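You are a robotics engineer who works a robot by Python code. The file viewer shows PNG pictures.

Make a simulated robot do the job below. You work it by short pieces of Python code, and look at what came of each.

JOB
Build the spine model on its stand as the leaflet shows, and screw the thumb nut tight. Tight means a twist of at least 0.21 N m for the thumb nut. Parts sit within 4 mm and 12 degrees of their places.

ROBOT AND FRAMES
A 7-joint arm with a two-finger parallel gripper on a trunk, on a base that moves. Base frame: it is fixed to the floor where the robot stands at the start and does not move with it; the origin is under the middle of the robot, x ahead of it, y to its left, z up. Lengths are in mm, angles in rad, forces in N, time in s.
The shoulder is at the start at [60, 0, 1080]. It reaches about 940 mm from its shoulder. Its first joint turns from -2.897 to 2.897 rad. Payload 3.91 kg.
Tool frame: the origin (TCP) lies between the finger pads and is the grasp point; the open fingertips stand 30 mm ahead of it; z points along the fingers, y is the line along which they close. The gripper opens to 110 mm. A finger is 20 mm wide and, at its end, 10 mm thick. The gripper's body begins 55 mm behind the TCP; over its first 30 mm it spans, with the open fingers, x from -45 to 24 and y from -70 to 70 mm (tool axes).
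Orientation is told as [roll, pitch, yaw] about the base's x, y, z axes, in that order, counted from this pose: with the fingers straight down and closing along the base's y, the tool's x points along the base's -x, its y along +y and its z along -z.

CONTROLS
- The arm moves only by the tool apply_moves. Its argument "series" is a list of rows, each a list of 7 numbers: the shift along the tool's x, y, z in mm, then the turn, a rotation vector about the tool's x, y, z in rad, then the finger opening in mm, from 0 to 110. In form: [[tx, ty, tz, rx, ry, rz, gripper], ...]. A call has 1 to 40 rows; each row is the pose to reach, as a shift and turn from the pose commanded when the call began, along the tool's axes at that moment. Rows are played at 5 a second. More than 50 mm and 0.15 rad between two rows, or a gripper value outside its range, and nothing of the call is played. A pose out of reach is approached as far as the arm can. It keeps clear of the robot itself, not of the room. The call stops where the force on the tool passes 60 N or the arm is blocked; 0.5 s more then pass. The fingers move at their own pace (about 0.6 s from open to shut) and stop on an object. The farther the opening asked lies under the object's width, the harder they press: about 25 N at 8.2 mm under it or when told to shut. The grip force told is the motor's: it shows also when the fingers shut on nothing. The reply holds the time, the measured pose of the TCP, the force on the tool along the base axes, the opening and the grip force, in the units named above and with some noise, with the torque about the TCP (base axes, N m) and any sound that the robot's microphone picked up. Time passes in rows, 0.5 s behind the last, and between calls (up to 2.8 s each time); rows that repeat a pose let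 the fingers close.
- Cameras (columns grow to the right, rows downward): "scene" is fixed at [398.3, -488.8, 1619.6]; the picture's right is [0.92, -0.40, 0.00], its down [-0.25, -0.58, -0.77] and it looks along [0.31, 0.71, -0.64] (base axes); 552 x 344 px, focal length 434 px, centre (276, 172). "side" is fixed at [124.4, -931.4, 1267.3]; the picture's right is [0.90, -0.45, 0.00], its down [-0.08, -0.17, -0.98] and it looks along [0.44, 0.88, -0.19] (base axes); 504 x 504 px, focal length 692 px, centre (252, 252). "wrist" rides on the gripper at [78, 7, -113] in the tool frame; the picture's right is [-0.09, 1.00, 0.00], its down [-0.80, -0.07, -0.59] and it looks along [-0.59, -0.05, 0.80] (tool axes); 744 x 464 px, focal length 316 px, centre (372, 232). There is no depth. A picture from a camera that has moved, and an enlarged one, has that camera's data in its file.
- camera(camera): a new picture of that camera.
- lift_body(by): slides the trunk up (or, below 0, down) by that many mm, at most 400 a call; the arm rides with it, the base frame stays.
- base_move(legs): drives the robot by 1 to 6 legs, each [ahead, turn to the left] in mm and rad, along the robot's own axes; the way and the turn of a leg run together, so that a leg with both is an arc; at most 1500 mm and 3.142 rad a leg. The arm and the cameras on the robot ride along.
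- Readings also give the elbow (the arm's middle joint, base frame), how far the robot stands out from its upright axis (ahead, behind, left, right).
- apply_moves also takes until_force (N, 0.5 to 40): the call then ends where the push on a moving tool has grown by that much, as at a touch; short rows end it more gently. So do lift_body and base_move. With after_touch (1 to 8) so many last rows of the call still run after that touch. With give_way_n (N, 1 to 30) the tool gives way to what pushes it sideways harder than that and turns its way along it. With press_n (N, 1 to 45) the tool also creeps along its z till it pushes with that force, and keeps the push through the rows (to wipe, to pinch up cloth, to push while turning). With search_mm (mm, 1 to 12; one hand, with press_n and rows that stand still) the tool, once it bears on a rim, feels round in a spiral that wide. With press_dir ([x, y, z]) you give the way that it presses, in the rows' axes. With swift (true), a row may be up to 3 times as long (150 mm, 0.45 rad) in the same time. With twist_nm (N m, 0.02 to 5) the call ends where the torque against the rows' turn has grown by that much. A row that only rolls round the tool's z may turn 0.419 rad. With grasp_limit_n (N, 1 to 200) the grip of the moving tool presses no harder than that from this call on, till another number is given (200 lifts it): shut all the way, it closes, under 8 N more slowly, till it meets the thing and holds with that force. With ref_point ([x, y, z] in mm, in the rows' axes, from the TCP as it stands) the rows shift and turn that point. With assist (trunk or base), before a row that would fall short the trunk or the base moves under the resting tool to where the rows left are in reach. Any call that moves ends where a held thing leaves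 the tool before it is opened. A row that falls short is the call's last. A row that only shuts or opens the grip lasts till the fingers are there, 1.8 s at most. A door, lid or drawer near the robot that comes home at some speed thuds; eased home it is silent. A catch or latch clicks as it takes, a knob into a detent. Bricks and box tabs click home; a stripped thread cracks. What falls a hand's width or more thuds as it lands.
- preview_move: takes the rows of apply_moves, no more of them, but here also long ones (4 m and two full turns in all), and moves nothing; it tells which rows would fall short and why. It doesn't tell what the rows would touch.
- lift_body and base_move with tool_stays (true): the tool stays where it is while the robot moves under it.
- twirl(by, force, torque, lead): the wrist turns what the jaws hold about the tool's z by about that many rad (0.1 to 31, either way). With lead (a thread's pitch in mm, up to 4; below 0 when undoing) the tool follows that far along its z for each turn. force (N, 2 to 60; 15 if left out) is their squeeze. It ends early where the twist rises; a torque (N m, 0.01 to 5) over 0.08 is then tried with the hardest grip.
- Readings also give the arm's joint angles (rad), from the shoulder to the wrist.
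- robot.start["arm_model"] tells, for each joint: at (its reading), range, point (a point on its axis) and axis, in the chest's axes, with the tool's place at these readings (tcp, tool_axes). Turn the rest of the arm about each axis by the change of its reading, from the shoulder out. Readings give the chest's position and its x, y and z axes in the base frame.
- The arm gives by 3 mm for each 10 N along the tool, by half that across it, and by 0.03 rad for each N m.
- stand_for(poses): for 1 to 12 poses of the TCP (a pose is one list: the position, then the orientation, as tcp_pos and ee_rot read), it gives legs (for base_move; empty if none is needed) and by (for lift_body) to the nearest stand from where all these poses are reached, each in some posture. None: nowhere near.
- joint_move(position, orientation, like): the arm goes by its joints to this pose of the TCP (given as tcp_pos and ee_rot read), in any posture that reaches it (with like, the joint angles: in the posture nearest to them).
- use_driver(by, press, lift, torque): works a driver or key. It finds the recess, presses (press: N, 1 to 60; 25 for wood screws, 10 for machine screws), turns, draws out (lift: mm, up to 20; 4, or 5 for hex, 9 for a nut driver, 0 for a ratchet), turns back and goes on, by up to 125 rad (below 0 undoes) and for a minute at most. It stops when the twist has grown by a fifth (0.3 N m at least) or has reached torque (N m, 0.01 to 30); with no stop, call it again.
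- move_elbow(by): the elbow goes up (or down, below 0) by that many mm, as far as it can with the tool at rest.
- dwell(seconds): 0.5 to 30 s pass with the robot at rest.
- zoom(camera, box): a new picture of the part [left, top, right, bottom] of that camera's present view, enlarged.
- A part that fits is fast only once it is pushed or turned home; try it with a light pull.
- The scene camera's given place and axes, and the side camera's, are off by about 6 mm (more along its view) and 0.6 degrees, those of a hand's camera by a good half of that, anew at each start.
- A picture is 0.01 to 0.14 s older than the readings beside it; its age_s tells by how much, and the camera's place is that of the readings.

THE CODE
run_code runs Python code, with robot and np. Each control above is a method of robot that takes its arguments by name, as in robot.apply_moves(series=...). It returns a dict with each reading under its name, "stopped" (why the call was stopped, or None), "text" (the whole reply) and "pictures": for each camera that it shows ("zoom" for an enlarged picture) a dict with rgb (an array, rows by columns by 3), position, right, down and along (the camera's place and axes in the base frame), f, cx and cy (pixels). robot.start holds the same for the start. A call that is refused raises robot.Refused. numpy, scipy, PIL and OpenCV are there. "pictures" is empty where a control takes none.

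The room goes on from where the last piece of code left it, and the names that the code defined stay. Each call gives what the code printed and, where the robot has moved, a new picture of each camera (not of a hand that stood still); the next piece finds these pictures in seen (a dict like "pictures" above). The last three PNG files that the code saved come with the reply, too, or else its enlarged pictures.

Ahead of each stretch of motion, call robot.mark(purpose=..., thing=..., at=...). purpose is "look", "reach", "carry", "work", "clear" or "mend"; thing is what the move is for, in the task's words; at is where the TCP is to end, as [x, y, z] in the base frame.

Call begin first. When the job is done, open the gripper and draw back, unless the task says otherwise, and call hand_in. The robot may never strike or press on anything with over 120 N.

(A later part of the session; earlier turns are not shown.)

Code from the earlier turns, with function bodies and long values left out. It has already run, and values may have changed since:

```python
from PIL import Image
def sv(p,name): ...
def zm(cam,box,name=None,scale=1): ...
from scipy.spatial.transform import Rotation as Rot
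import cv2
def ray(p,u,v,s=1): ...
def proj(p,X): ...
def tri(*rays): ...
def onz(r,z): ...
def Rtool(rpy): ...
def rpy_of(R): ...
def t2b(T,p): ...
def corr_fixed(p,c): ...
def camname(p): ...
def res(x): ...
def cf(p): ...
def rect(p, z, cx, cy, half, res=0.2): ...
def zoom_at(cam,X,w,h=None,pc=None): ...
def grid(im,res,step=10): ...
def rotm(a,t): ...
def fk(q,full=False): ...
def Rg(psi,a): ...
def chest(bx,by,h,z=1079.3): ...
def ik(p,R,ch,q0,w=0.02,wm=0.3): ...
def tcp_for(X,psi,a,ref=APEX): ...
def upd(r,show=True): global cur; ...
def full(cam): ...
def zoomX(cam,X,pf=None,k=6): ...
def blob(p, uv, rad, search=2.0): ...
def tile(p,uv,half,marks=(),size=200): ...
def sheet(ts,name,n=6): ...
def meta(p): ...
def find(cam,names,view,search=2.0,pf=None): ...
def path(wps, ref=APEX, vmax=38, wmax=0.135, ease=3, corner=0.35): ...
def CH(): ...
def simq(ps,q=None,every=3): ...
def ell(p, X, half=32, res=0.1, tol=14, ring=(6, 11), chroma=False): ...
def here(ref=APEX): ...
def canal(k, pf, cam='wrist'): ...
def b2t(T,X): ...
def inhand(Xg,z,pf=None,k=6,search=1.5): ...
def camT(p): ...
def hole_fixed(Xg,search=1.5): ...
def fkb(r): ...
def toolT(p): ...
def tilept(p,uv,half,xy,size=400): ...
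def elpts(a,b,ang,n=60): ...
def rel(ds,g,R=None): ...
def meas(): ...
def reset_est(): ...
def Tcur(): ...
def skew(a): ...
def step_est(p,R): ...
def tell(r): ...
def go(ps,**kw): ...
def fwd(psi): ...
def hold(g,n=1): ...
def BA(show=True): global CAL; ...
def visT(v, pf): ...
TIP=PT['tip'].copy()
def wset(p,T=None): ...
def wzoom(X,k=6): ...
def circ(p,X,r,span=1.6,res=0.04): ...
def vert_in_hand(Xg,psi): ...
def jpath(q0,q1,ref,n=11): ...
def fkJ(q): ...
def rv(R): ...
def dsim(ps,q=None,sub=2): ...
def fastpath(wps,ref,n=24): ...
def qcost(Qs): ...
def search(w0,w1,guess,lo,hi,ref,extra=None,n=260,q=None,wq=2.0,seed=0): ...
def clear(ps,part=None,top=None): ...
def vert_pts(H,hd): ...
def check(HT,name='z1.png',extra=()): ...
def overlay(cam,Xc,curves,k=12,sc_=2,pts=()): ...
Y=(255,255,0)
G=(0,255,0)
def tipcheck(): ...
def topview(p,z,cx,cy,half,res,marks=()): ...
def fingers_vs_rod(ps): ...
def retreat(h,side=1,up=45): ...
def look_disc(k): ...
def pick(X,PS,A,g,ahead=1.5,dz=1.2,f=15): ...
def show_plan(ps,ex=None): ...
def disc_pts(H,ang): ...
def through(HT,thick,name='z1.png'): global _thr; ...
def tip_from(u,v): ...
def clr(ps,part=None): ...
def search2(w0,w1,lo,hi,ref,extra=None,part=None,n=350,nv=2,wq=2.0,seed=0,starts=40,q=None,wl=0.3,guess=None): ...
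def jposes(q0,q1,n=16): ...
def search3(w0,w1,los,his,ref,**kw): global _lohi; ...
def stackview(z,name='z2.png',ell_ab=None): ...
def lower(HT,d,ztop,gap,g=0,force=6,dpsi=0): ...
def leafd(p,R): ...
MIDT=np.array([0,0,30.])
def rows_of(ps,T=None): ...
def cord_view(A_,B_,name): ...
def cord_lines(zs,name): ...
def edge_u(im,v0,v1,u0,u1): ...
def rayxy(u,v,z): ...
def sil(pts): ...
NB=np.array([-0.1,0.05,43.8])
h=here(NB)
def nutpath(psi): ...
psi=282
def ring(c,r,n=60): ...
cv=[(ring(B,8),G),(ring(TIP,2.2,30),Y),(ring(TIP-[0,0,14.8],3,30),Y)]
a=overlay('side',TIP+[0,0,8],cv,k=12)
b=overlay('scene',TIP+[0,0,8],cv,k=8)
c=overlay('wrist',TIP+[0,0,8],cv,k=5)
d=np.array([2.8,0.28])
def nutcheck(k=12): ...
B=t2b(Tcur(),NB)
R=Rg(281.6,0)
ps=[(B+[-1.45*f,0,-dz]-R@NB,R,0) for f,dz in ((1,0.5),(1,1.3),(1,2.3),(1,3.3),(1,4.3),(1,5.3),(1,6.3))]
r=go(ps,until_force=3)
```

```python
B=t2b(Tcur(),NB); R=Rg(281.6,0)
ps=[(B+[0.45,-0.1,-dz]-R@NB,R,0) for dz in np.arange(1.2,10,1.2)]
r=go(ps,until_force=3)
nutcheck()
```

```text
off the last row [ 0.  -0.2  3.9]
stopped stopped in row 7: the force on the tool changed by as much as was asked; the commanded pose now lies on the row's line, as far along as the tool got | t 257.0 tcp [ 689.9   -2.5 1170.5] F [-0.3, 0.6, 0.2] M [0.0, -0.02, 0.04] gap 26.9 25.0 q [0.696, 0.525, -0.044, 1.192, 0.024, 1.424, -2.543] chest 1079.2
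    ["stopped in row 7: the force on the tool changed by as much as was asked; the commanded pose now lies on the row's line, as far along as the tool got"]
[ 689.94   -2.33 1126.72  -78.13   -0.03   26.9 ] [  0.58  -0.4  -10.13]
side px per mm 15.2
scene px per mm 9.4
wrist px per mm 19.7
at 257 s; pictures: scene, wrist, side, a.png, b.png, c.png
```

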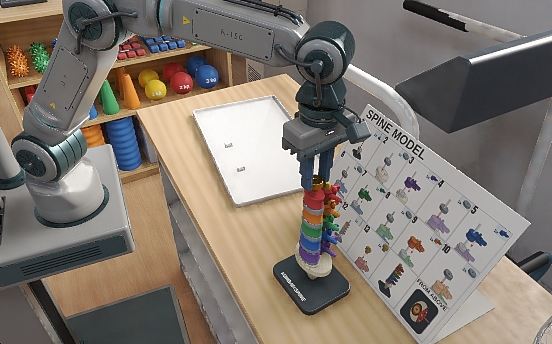

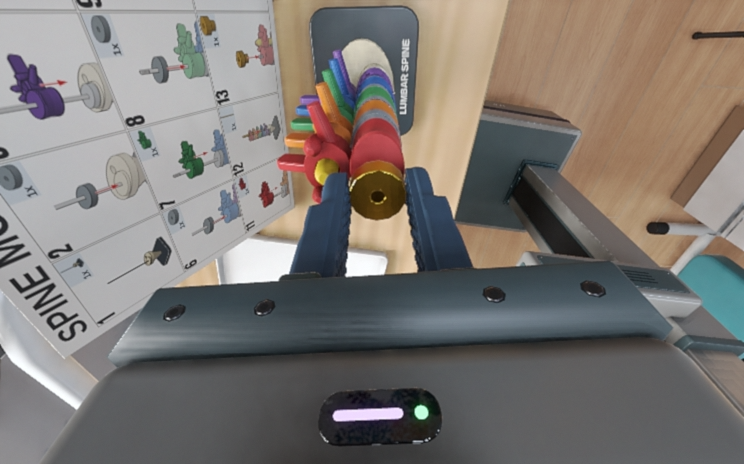

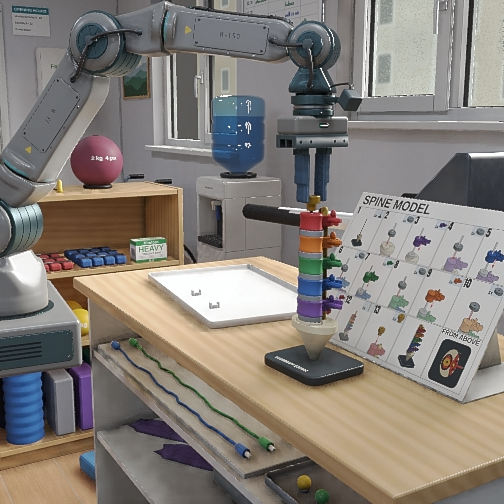

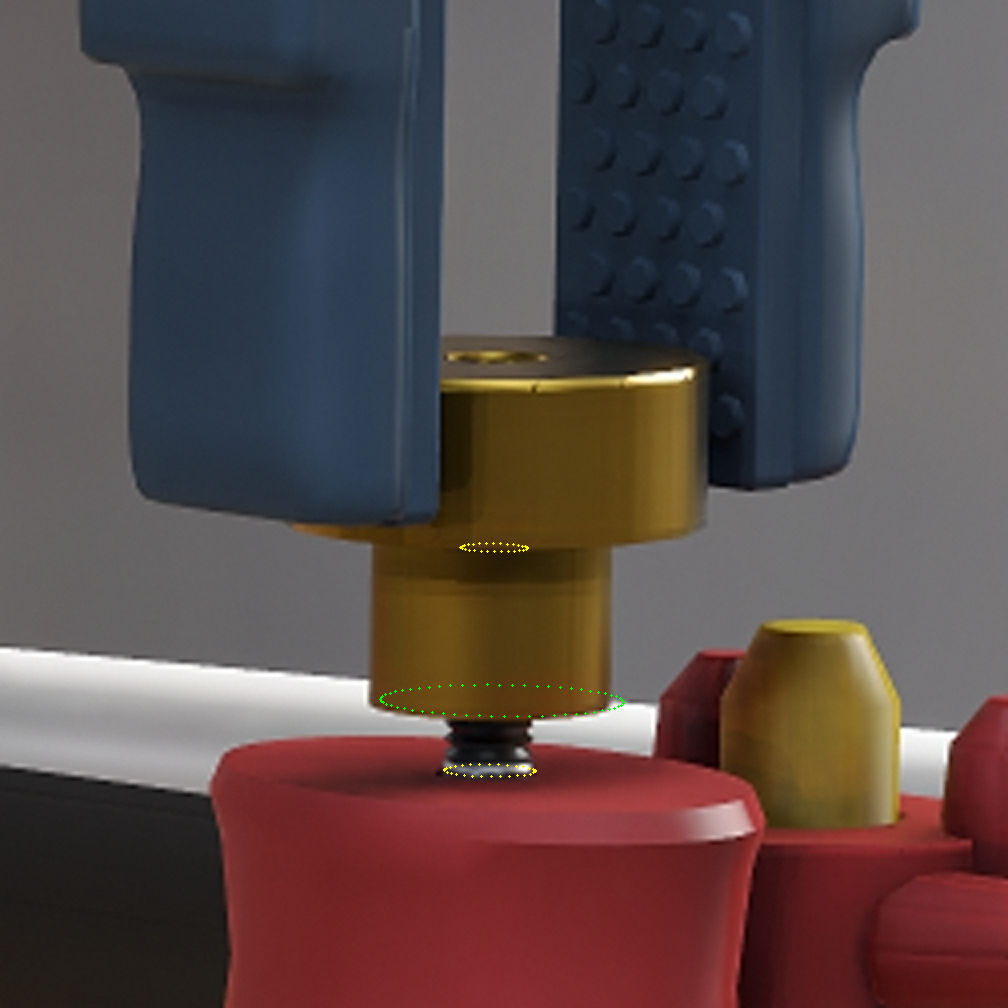

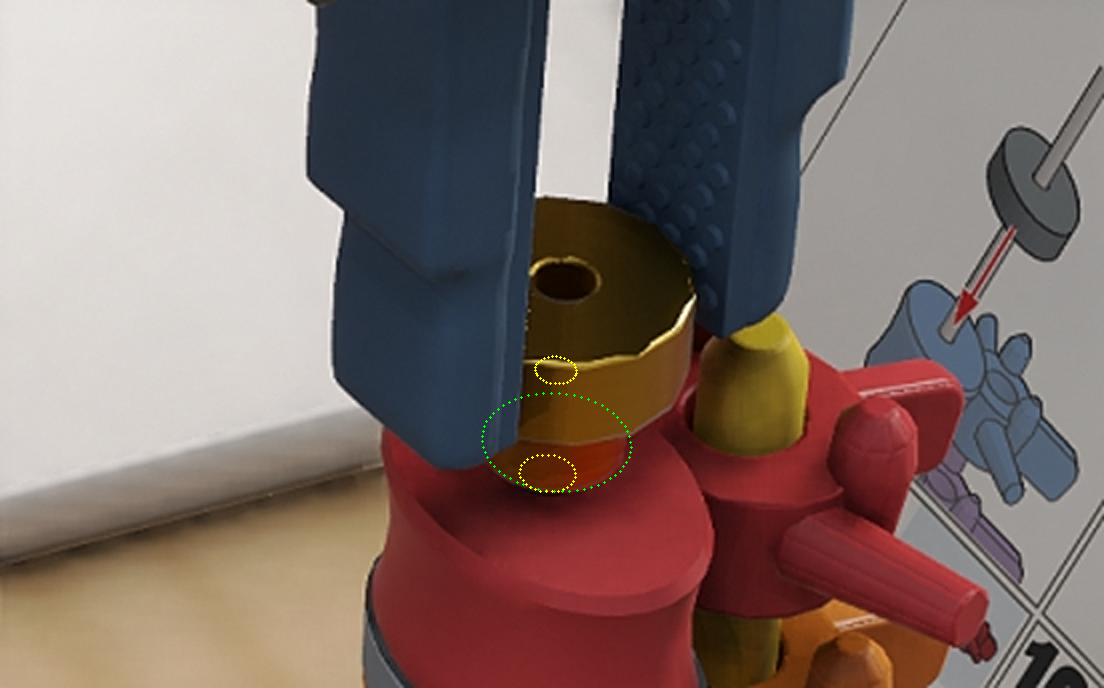

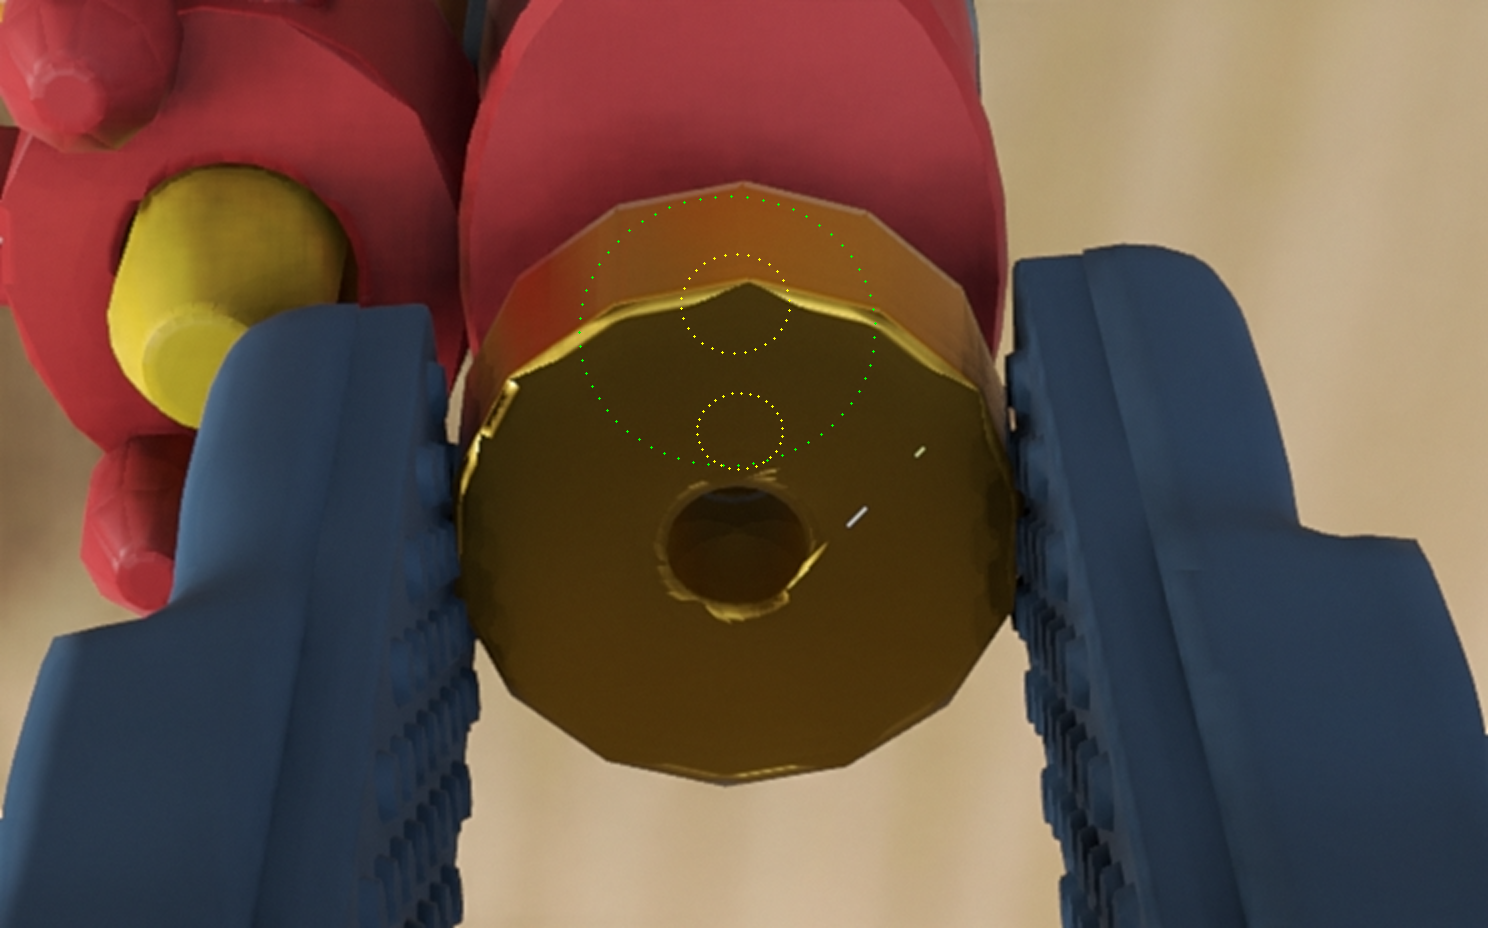

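```python
robot.mark(purpose='work',thing='thumb nut',at=[689.4,-1.9,1166.0])
st=[0.15,0.3]+[0.4]*10+[0.3,0.15]
ang=np.cumsum(st); print(ang[-1])
rows=[[0,0,0,0,0,float(a),0] for a in ang]
print(robot.preview_move(series=rows)['text'])
r=robot.apply_moves(series=rows,press_n=3,twist_nm=0.15)
upd(r); reset_est()
nutcheck()
```

```text
4.9
every row is in reach
clock: 260.5
tcp_pos: [690.5, -0.6, 1169.5]
ee_rot: [0.002, 0.0, -3.124]
contact_force: [0.9, -1.2, 2.5]
moment: [0.03, 0.02, 0.02]
finger_gap: 26.8
grasp_force: 24.5
joint angles: [0.201, 0.681, -0.955, 1.196, 0.539, 1.517, 2.03]
elbow: [511.4, 300.8, 1359.3]
joints allow a turn about the tool's z of: [1.222, -5.411]
trunk travel left (down, up): [-525.0, 85.0]
robot x, y, heading: [207.5, 393.4, -0.027]
stands out: [595.0, 256.0, 258.0, 437.0]
chest position: [209.1, 391.4, 1079.3]
chest axes: [[0.9996, -0.0284, 0.0], [0.0284, 0.9996, 0.0], [0.0, 0.0, 1.0]]
[ 690.21   -1.46 1125.12    1.01   -0.07   26.8 ] [  0.85   0.48 -11.73]
side px per mm 15.2
scene px per mm 9.4
wrist px per mm 19.8
at 260 s; pictures: scene, wrist, side, a.png, b.png, c.png
```

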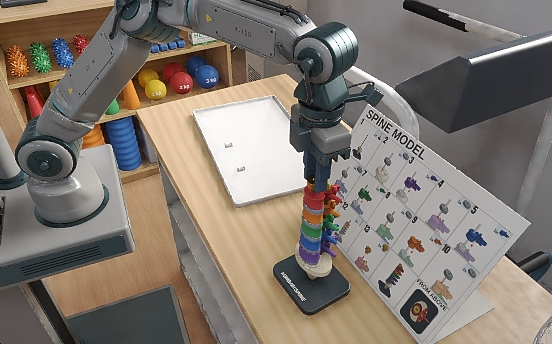

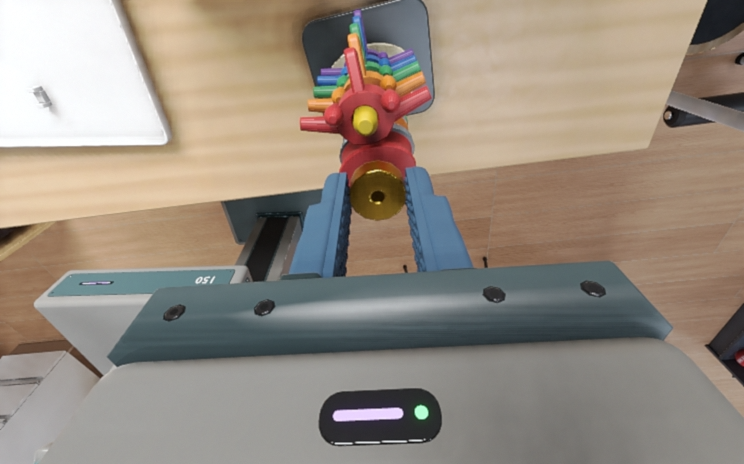

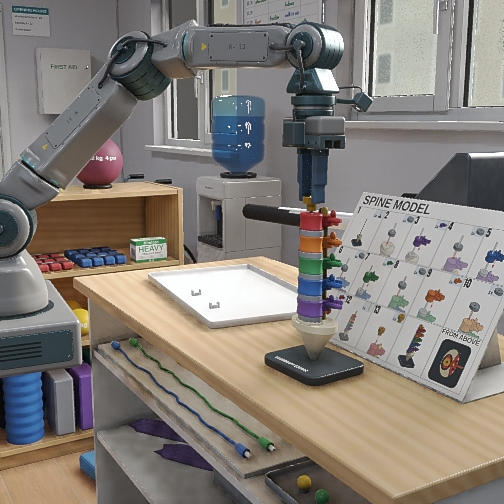

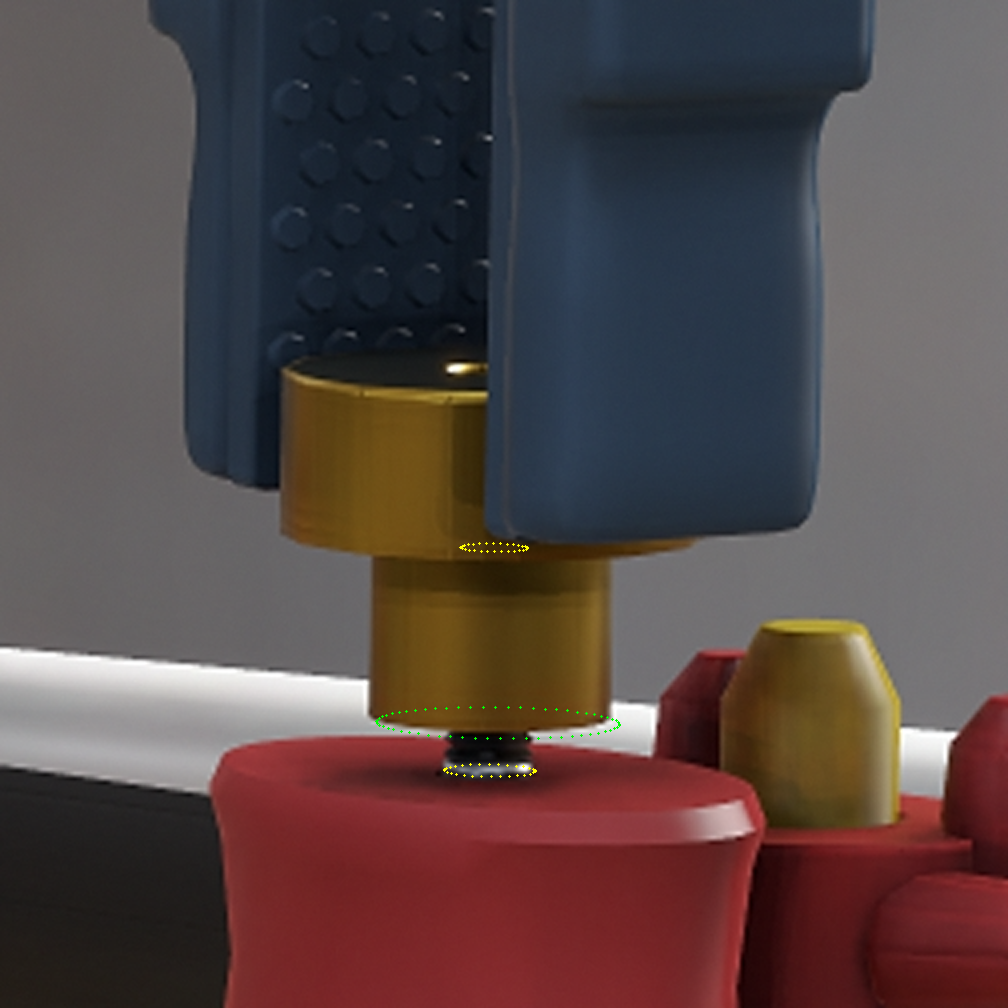

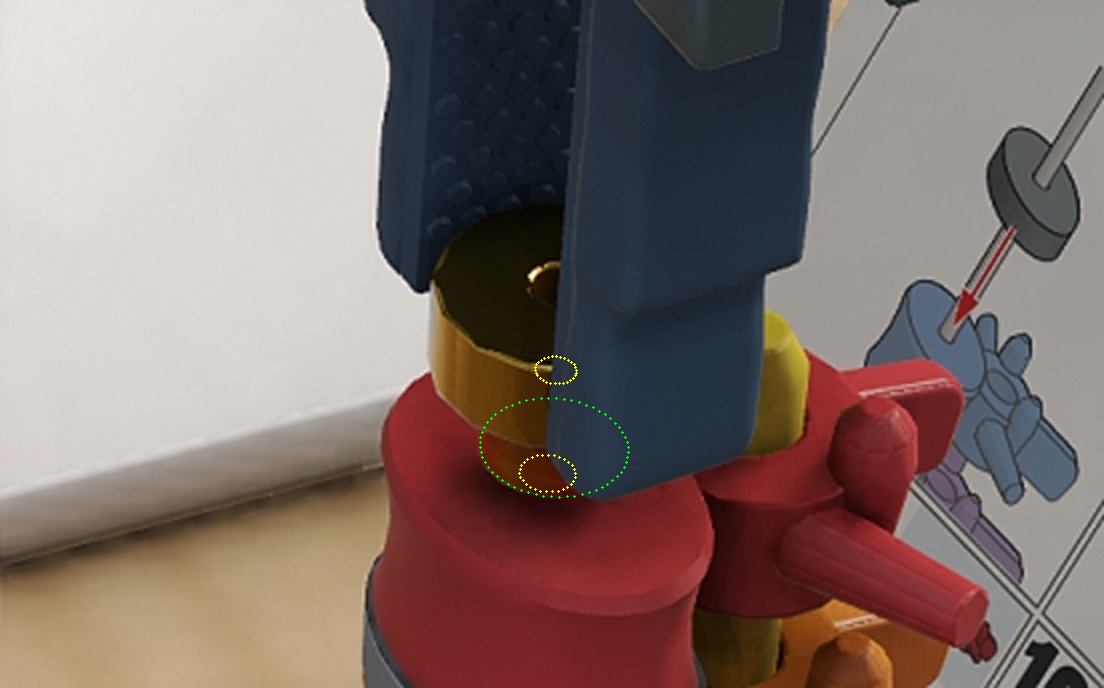

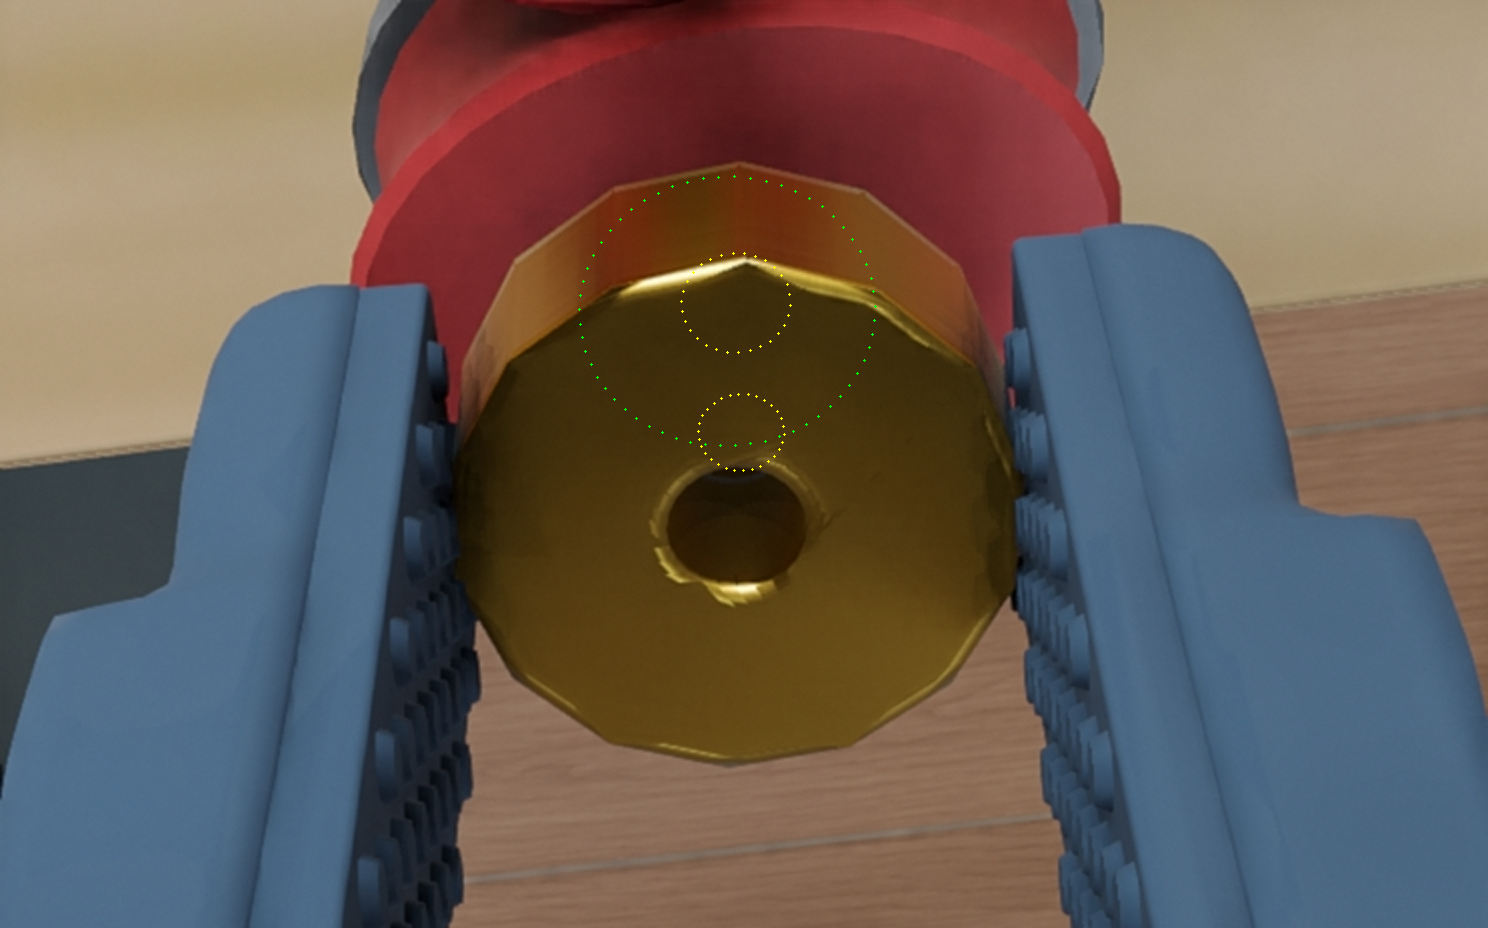

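```python
r=robot.twirl(by=31,force=15,torque=0.28,lead=1.0)
upd(r); reset_est()
print({k:v for k,v in r.items() if k not in('pictures','text')})
nutcheck()
```

```text
clock: 323.8
tcp_pos: [690.4, -2.4, 1163.8]
ee_rot: [-0.005, -0.007, 2.269]
contact_force: [-0.2, -0.1, -0.5]
mean force: [-0.13, 0.0, 0.13]
moment: [0.01, 0.01, 0.01]
finger_gap: 41.9
grasp_force: 0.1
joint angles: [0.234, 0.663, -0.883, 1.201, 0.501, 1.499, 2.943]
elbow: [509.5, 297.5, 1362.3]
trunk travel left (down, up): [-525.0, 85.0]
robot x, y, heading: [207.5, 393.4, -0.027]
stands out: [562.0, 256.0, 258.0, 470.0]
chest position: [209.2, 391.4, 1079.2]
chest axes: [[0.9996, -0.0283, -0.0001], [0.0283, 0.9996, 0.0], [0.0001, 0.0, 1.0]]
fingers rolled: 19.722
strokes: 7
{'stopped': None, 'clock': 323.8, 'tcp_pos': [690.4, -2.4, 1163.8], 'ee_rot': [-0.005, -0.007, 2.269], 'contact_force': [-0.2, -0.1, -0.5], 'mean force': [-0.13, 0.0, 0.13], 'moment': [0.01, 0.01, 0.01], 'finger_gap': 41.9, 'grasp_force': 0.1, 'joint angles': [0.234, 0.663, -0.883, 1.201, 0.501, 1.499, 2.943], 'elbow': [509.5, 297.5, 1362.3], 'trunk travel left (down, up)': [-525.0, 85.0], 'robot x, y, heading': [207.5, 393.4, -0.027], 'stands out': [562.0, 256.0, 258.0, 470.0], 'chest position': [209.2, 391.4, 1079.2], 'chest axes': [[0.9996, -0.0283, -0.0001], [0.0283, 0.9996, 0.0], [0.0001, 0.0, 1.0]], 'fingers rolled': 19.722, 'strokes': 7}
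[ 690.1    -1.47 1120.07  -49.97   -0.41   41.9 ] [  0.73   0.47 -16.79]
side px per mm 15.2
scene px per mm 9.4
wrist px per mm 20.4
at 324 s; pictures: scene, wrist, side, a.png, b.png, c.png
```

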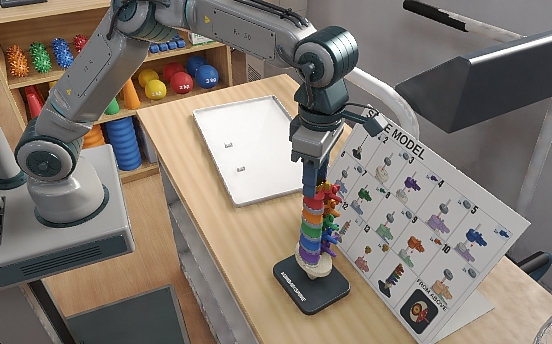

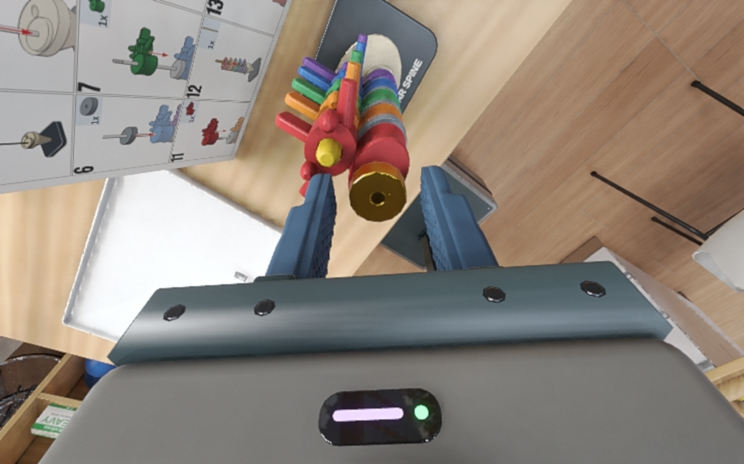

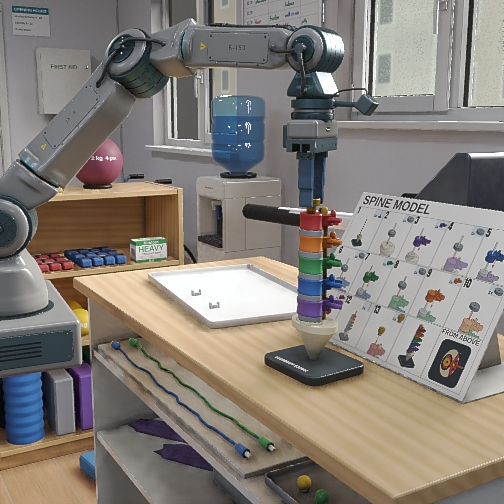

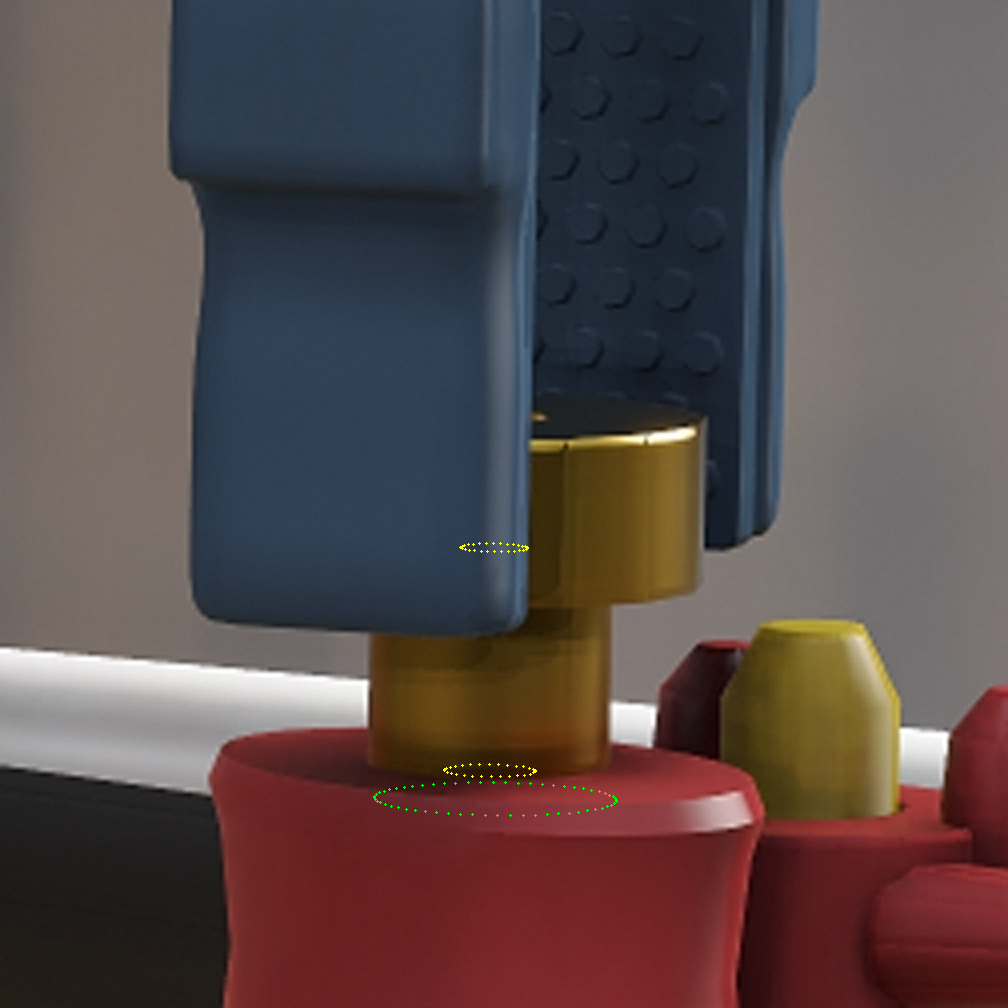

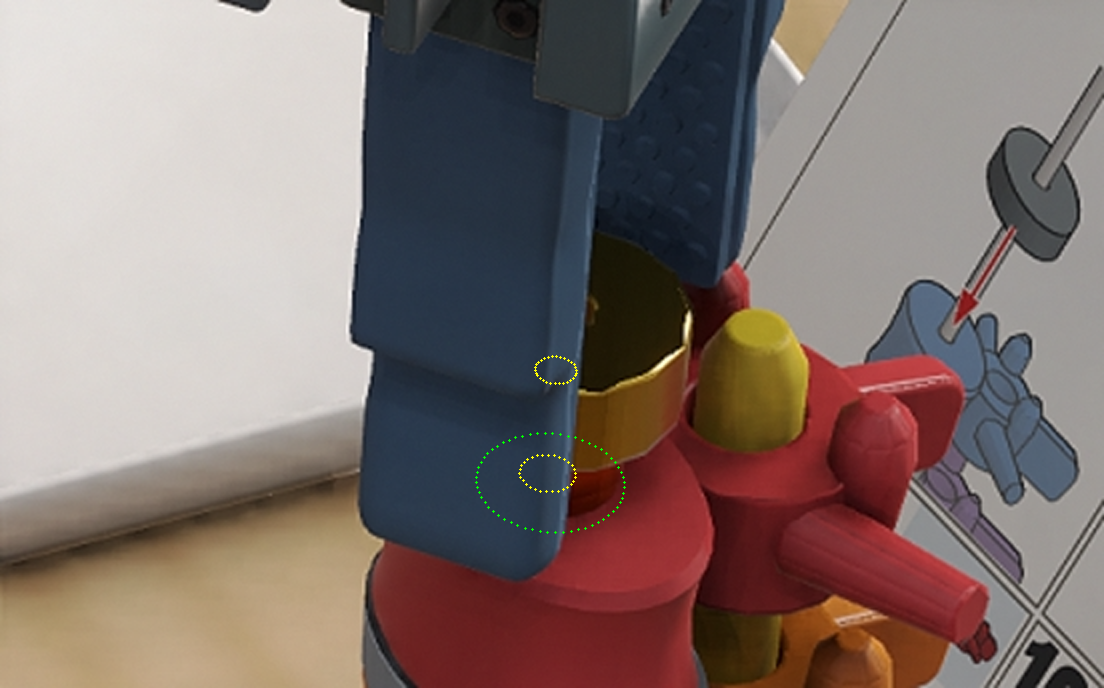

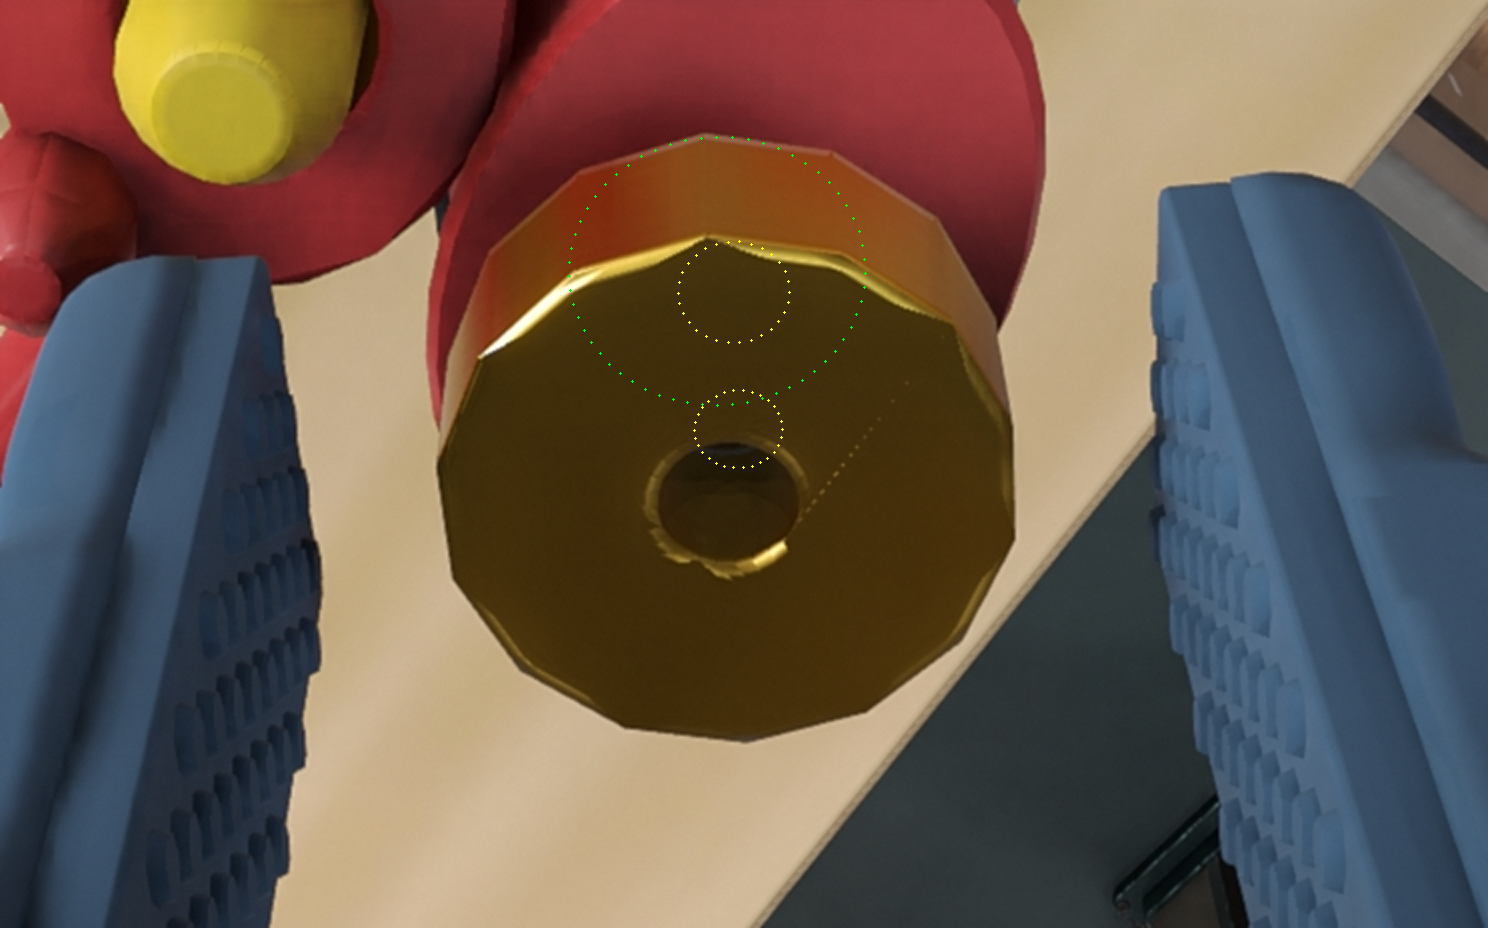

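```python
pz=[zoomX('side',TIP-[0,0,14],k=16) for _ in range(4)]
im=np.mean([np.asarray(p['rgb']).astype(np.float32) for p in pz],0)
im=(255*(im/255)**0.7).astype(np.uint8)
Image.fromarray(cv2.resize(im,None,fx=2,fy=2,interpolation=cv2.INTER_CUBIC)).save('a.png')
p=zoomX('side',np.array([700,0,1030.]),k=3.2); Image.fromarray(cv2.resize(np.asarray(p['rgb']).astype(np.uint8),None,fx=2,fy=2,interpolation=cv2.INTER_CUBIC)).save('b.png')
print(r['text'])
```

```text
clock: 323.8
tcp_pos: [690.4, -2.4, 1163.8]
ee_rot: [-0.005, -0.007, 2.269]
contact_force: [-0.2, -0.1, -0.5]
mean force: [-0.13, 0.0, 0.13]
moment: [0.01, 0.01, 0.01]
finger_gap: 41.9
grasp_force: 0.1
joint angles: [0.234, 0.663, -0.883, 1.201, 0.501, 1.499, 2.943]
elbow: [509.5, 297.5, 1362.3]
trunk travel left (down, up): [-525.0, 85.0]
robot x, y, heading: [207.5, 393.4, -0.027]
stands out: [562.0, 256.0, 258.0, 470.0]
chest position: [209.2, 391.4, 1079.2]
chest axes: [[0.9996, -0.0283, -0.0001], [0.0283, 0.9996, 0.0], [0.0001, 0.0, 1.0]]
fingers rolled: 19.722
strokes: 7
at 324 s; pictures: a.png, b.png
```

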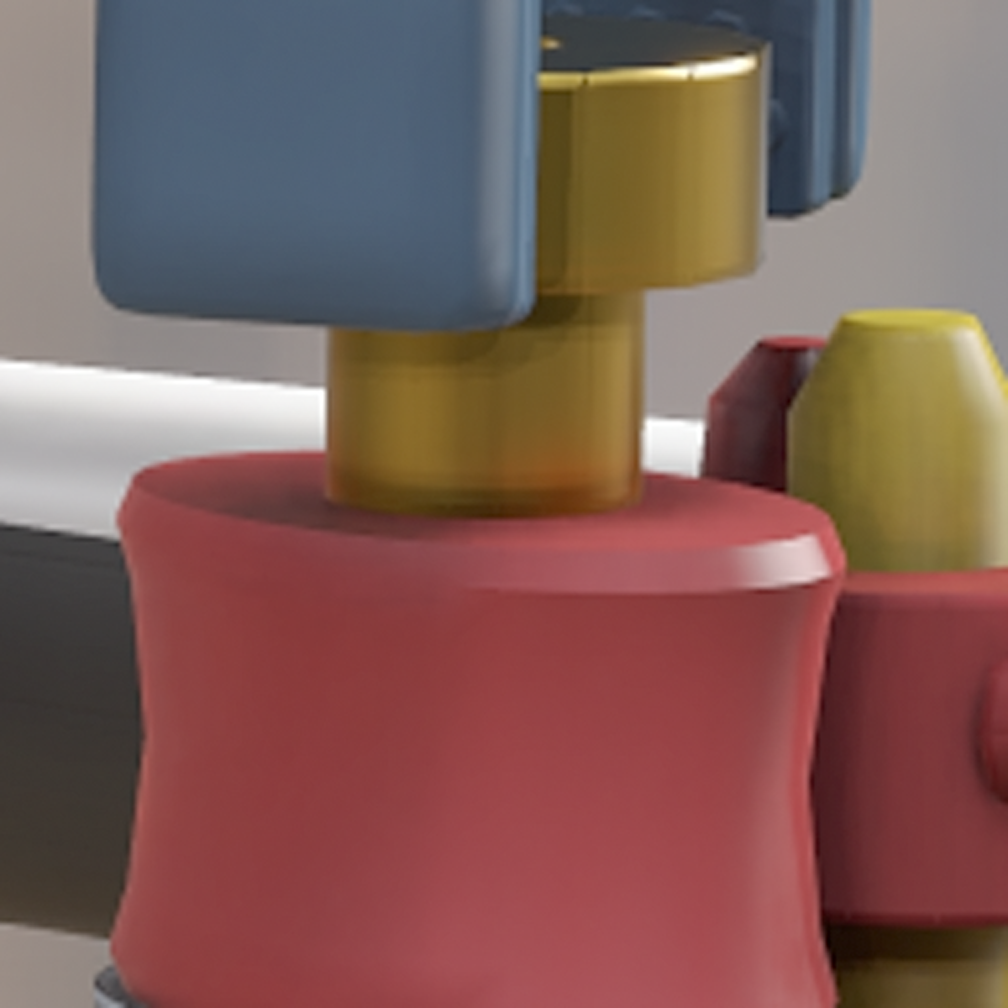

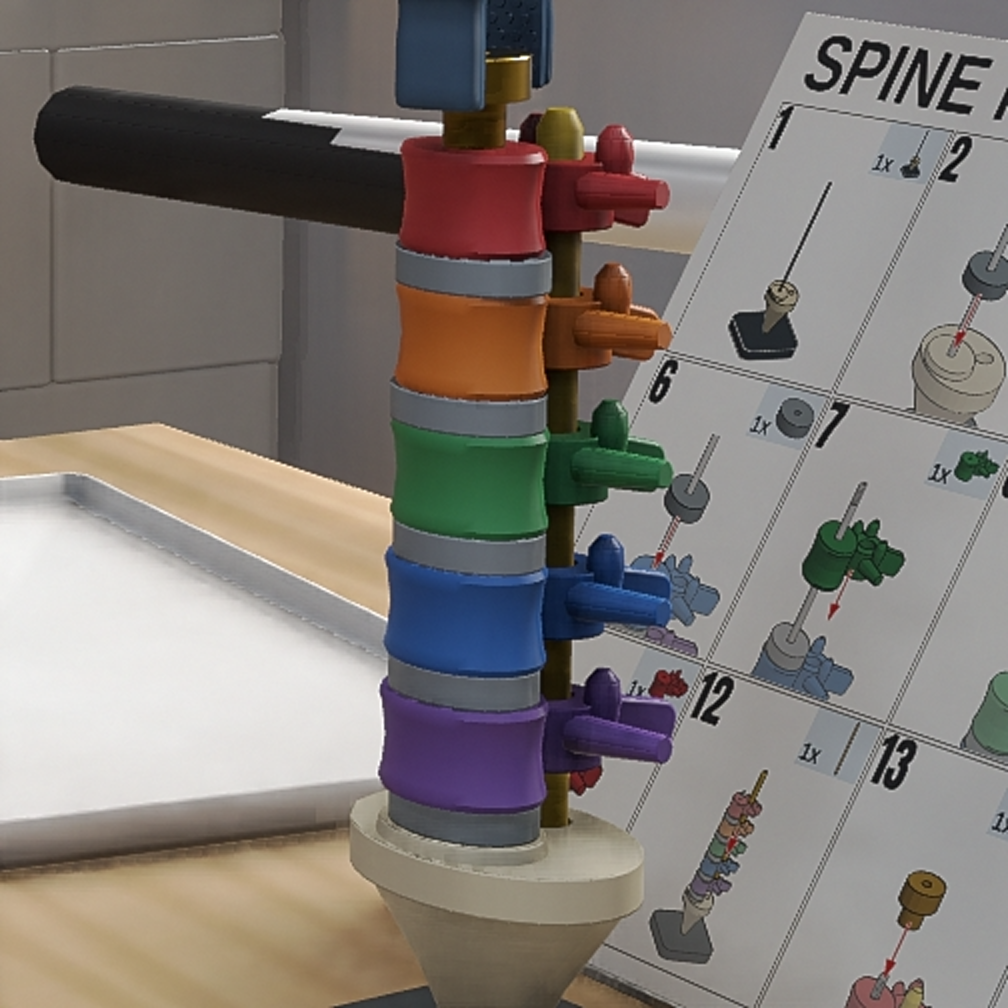

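```python
T=Tcur()
p=wzoom(t2b(T,np.array([0,0,18.])),k=5); Xn,rr,n,_=circ(p,t2b(T,np.array([0.,0.0,18.2])),13.7); off=b2t(T,Xn); print('nut in tool',off.round(2),rr)
p0,R0=T
h=here(MIDT); print(h)
tgt=Xn.copy()
angs=np.cumsum([0.15,0.3,0.4,0.4,0.4,0.4,0.4,0.3,0.15])
ps=[]
for i,a in enumerate(angs):
    f=a/angs[-1]
    psi=h[3]+np.degrees(a)
    Rv=Rg(psi,0)
    # blend the small lean out over the roll
    Rr_=R0@Rot.from_rotvec([0,0,-a]).as_matrix()
    dv=Rot.from_matrix(Rr_.T@Rv).as_rotvec()
    R=Rr_@Rot.from_rotvec(dv*f).as_matrix()
    c=t2b(T,np.array([0,0,18.2]))*(1-f)+f*(tgt+[0,0,1.5])
    ps.append((c-R@np.array([0,0,18.2]),R,41.9-6*f))
rows=rows_of(ps); print(np.round(rows,3))
print(robot.preview_move(series=rows)['text'])
```

```text
nut in tool [ 0.69  0.23 18.19] 13.66968228064668
[ 690.21324263   -1.63143271 1133.8640453   -49.96915308   -0.40536143   41.9       ]
[[ 0.028  0.007 -0.078 -0.     0.    -0.15  41.59 ]
 [ 0.085  0.021 -0.234 -0.001  0.001 -0.45  40.969]
 [ 0.161  0.039 -0.441 -0.002  0.001 -0.85  40.141]
 [ 0.237  0.057 -0.649 -0.004  0.001 -1.25  39.314]
 [ 0.313  0.076 -0.857 -0.005  0.001 -1.65  38.486]
 [ 0.389  0.094 -1.064 -0.007 -0.    -2.05  37.659]
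 [ 0.465  0.113 -1.272 -0.009 -0.002 -2.45  36.831]
 [ 0.522  0.126 -1.427 -0.01  -0.004 -2.75  36.21 ]
 [ 0.55   0.133 -1.505 -0.011 -0.006 -2.9   35.9  ]]
every row is in reach
at 324 s; pictures: scene, wrist, side, 886_zoom.png
```

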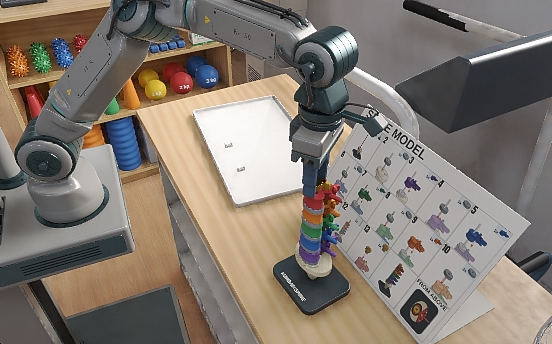

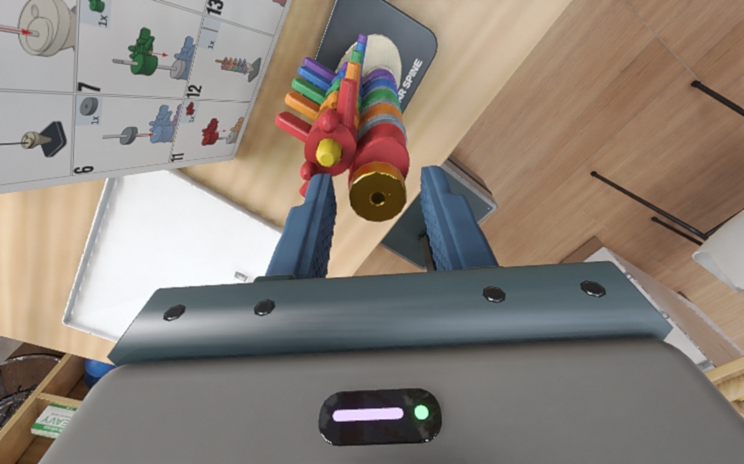

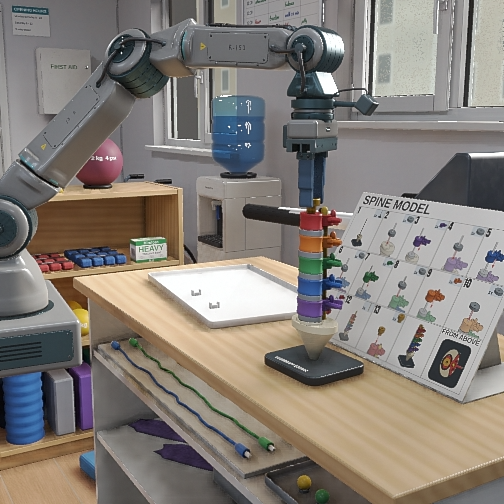

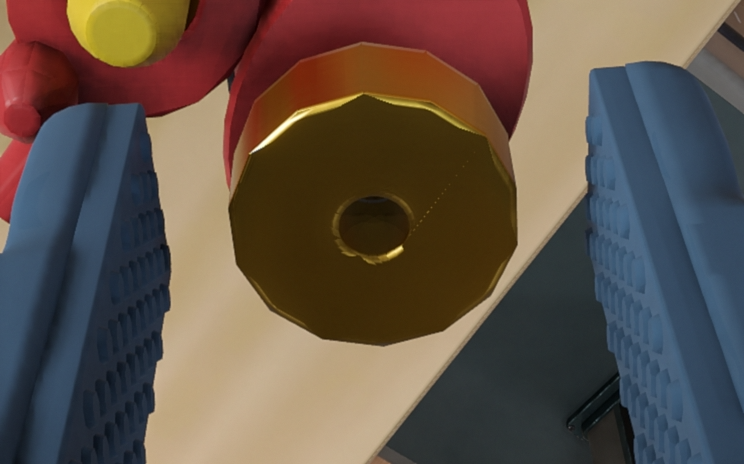

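```python
try:
    r=go(ps)
except robot.Refused as e:
    print('refused',e)
    rows=[[rw[0],rw[1],rw[2],0,0,-float(a),rw[6]] for rw,a in zip(rows,angs)]
    r=robot.apply_moves(series=rows); upd(r,False); reset_est(); tell(r)
T=Tcur()
p=wzoom(t2b(T,np.array([0,0,19.7])),k=5); Xn,rr,n,_=circ(p,t2b(T,np.array([0.,0.0,19.7])),13.7); off=b2t(T,Xn); print('nut in tool',off.round(2),rr)
if np.hypot(off[0],off[1])<1.5:
    r=robot.twirl(by=9,force=15,torque=0.28,lead=1.0)
    upd(r); reset_est()
nutcheck()
```

```text
err [0.6 0.1 0.4] [  0.4  -1.2 315.8] chi 7000.5
stopped None | t 326.0 tcp [ 691.1   -2.3 1165.8] F [0.6, 0.6, 0.7] M [-0.01, 0.01, -0.01] gap 37.1 0.0 q [0.546, 0.541, -0.29, 1.199, 0.15, 1.422, 0.265] chest 1079.2
nut in tool [ 1.31 -0.59 19.7 ] 13.659648699898947
clock: 351.6
tcp_pos: [691.0, -1.3, 1165.7]
ee_rot: [-0.004, 0.005, 2.996]
contact_force: [-0.2, -0.3, 0.5]
mean force: [-0.1, 0.2, -0.12]
moment: [0.02, -0.03, 0.02]
finger_gap: 42.0
grasp_force: 0.0
joint angles: [0.311, 0.607, -0.716, 1.21, 0.391, 1.457, 2.281]
elbow: [487.9, 288.3, 1371.7]
trunk travel left (down, up): [-525.0, 85.0]
robot x, y, heading: [207.5, 393.4, -0.027]
stands out: [593.0, 256.0, 258.0, 438.0]
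chest position: [209.2, 391.4, 1079.2]
chest axes: [[0.9996, -0.0283, -0.0001], [0.0283, 0.9996, 0.0], [0.0001, 0.0, 1.0]]
fingers rolled: 5.184
strokes: 4
stopped: the twist at the wrist rose to the torque asked for
[ 689.77   -1.65 1121.52    9.76    0.23   42.  ] [  0.41   0.29 -15.33]
side px per mm 15.2
scene px per mm 9.4
wrist px per mm 20.2
at 352 s; pictures: scene, wrist, side, a.png, b.png, c.png
```

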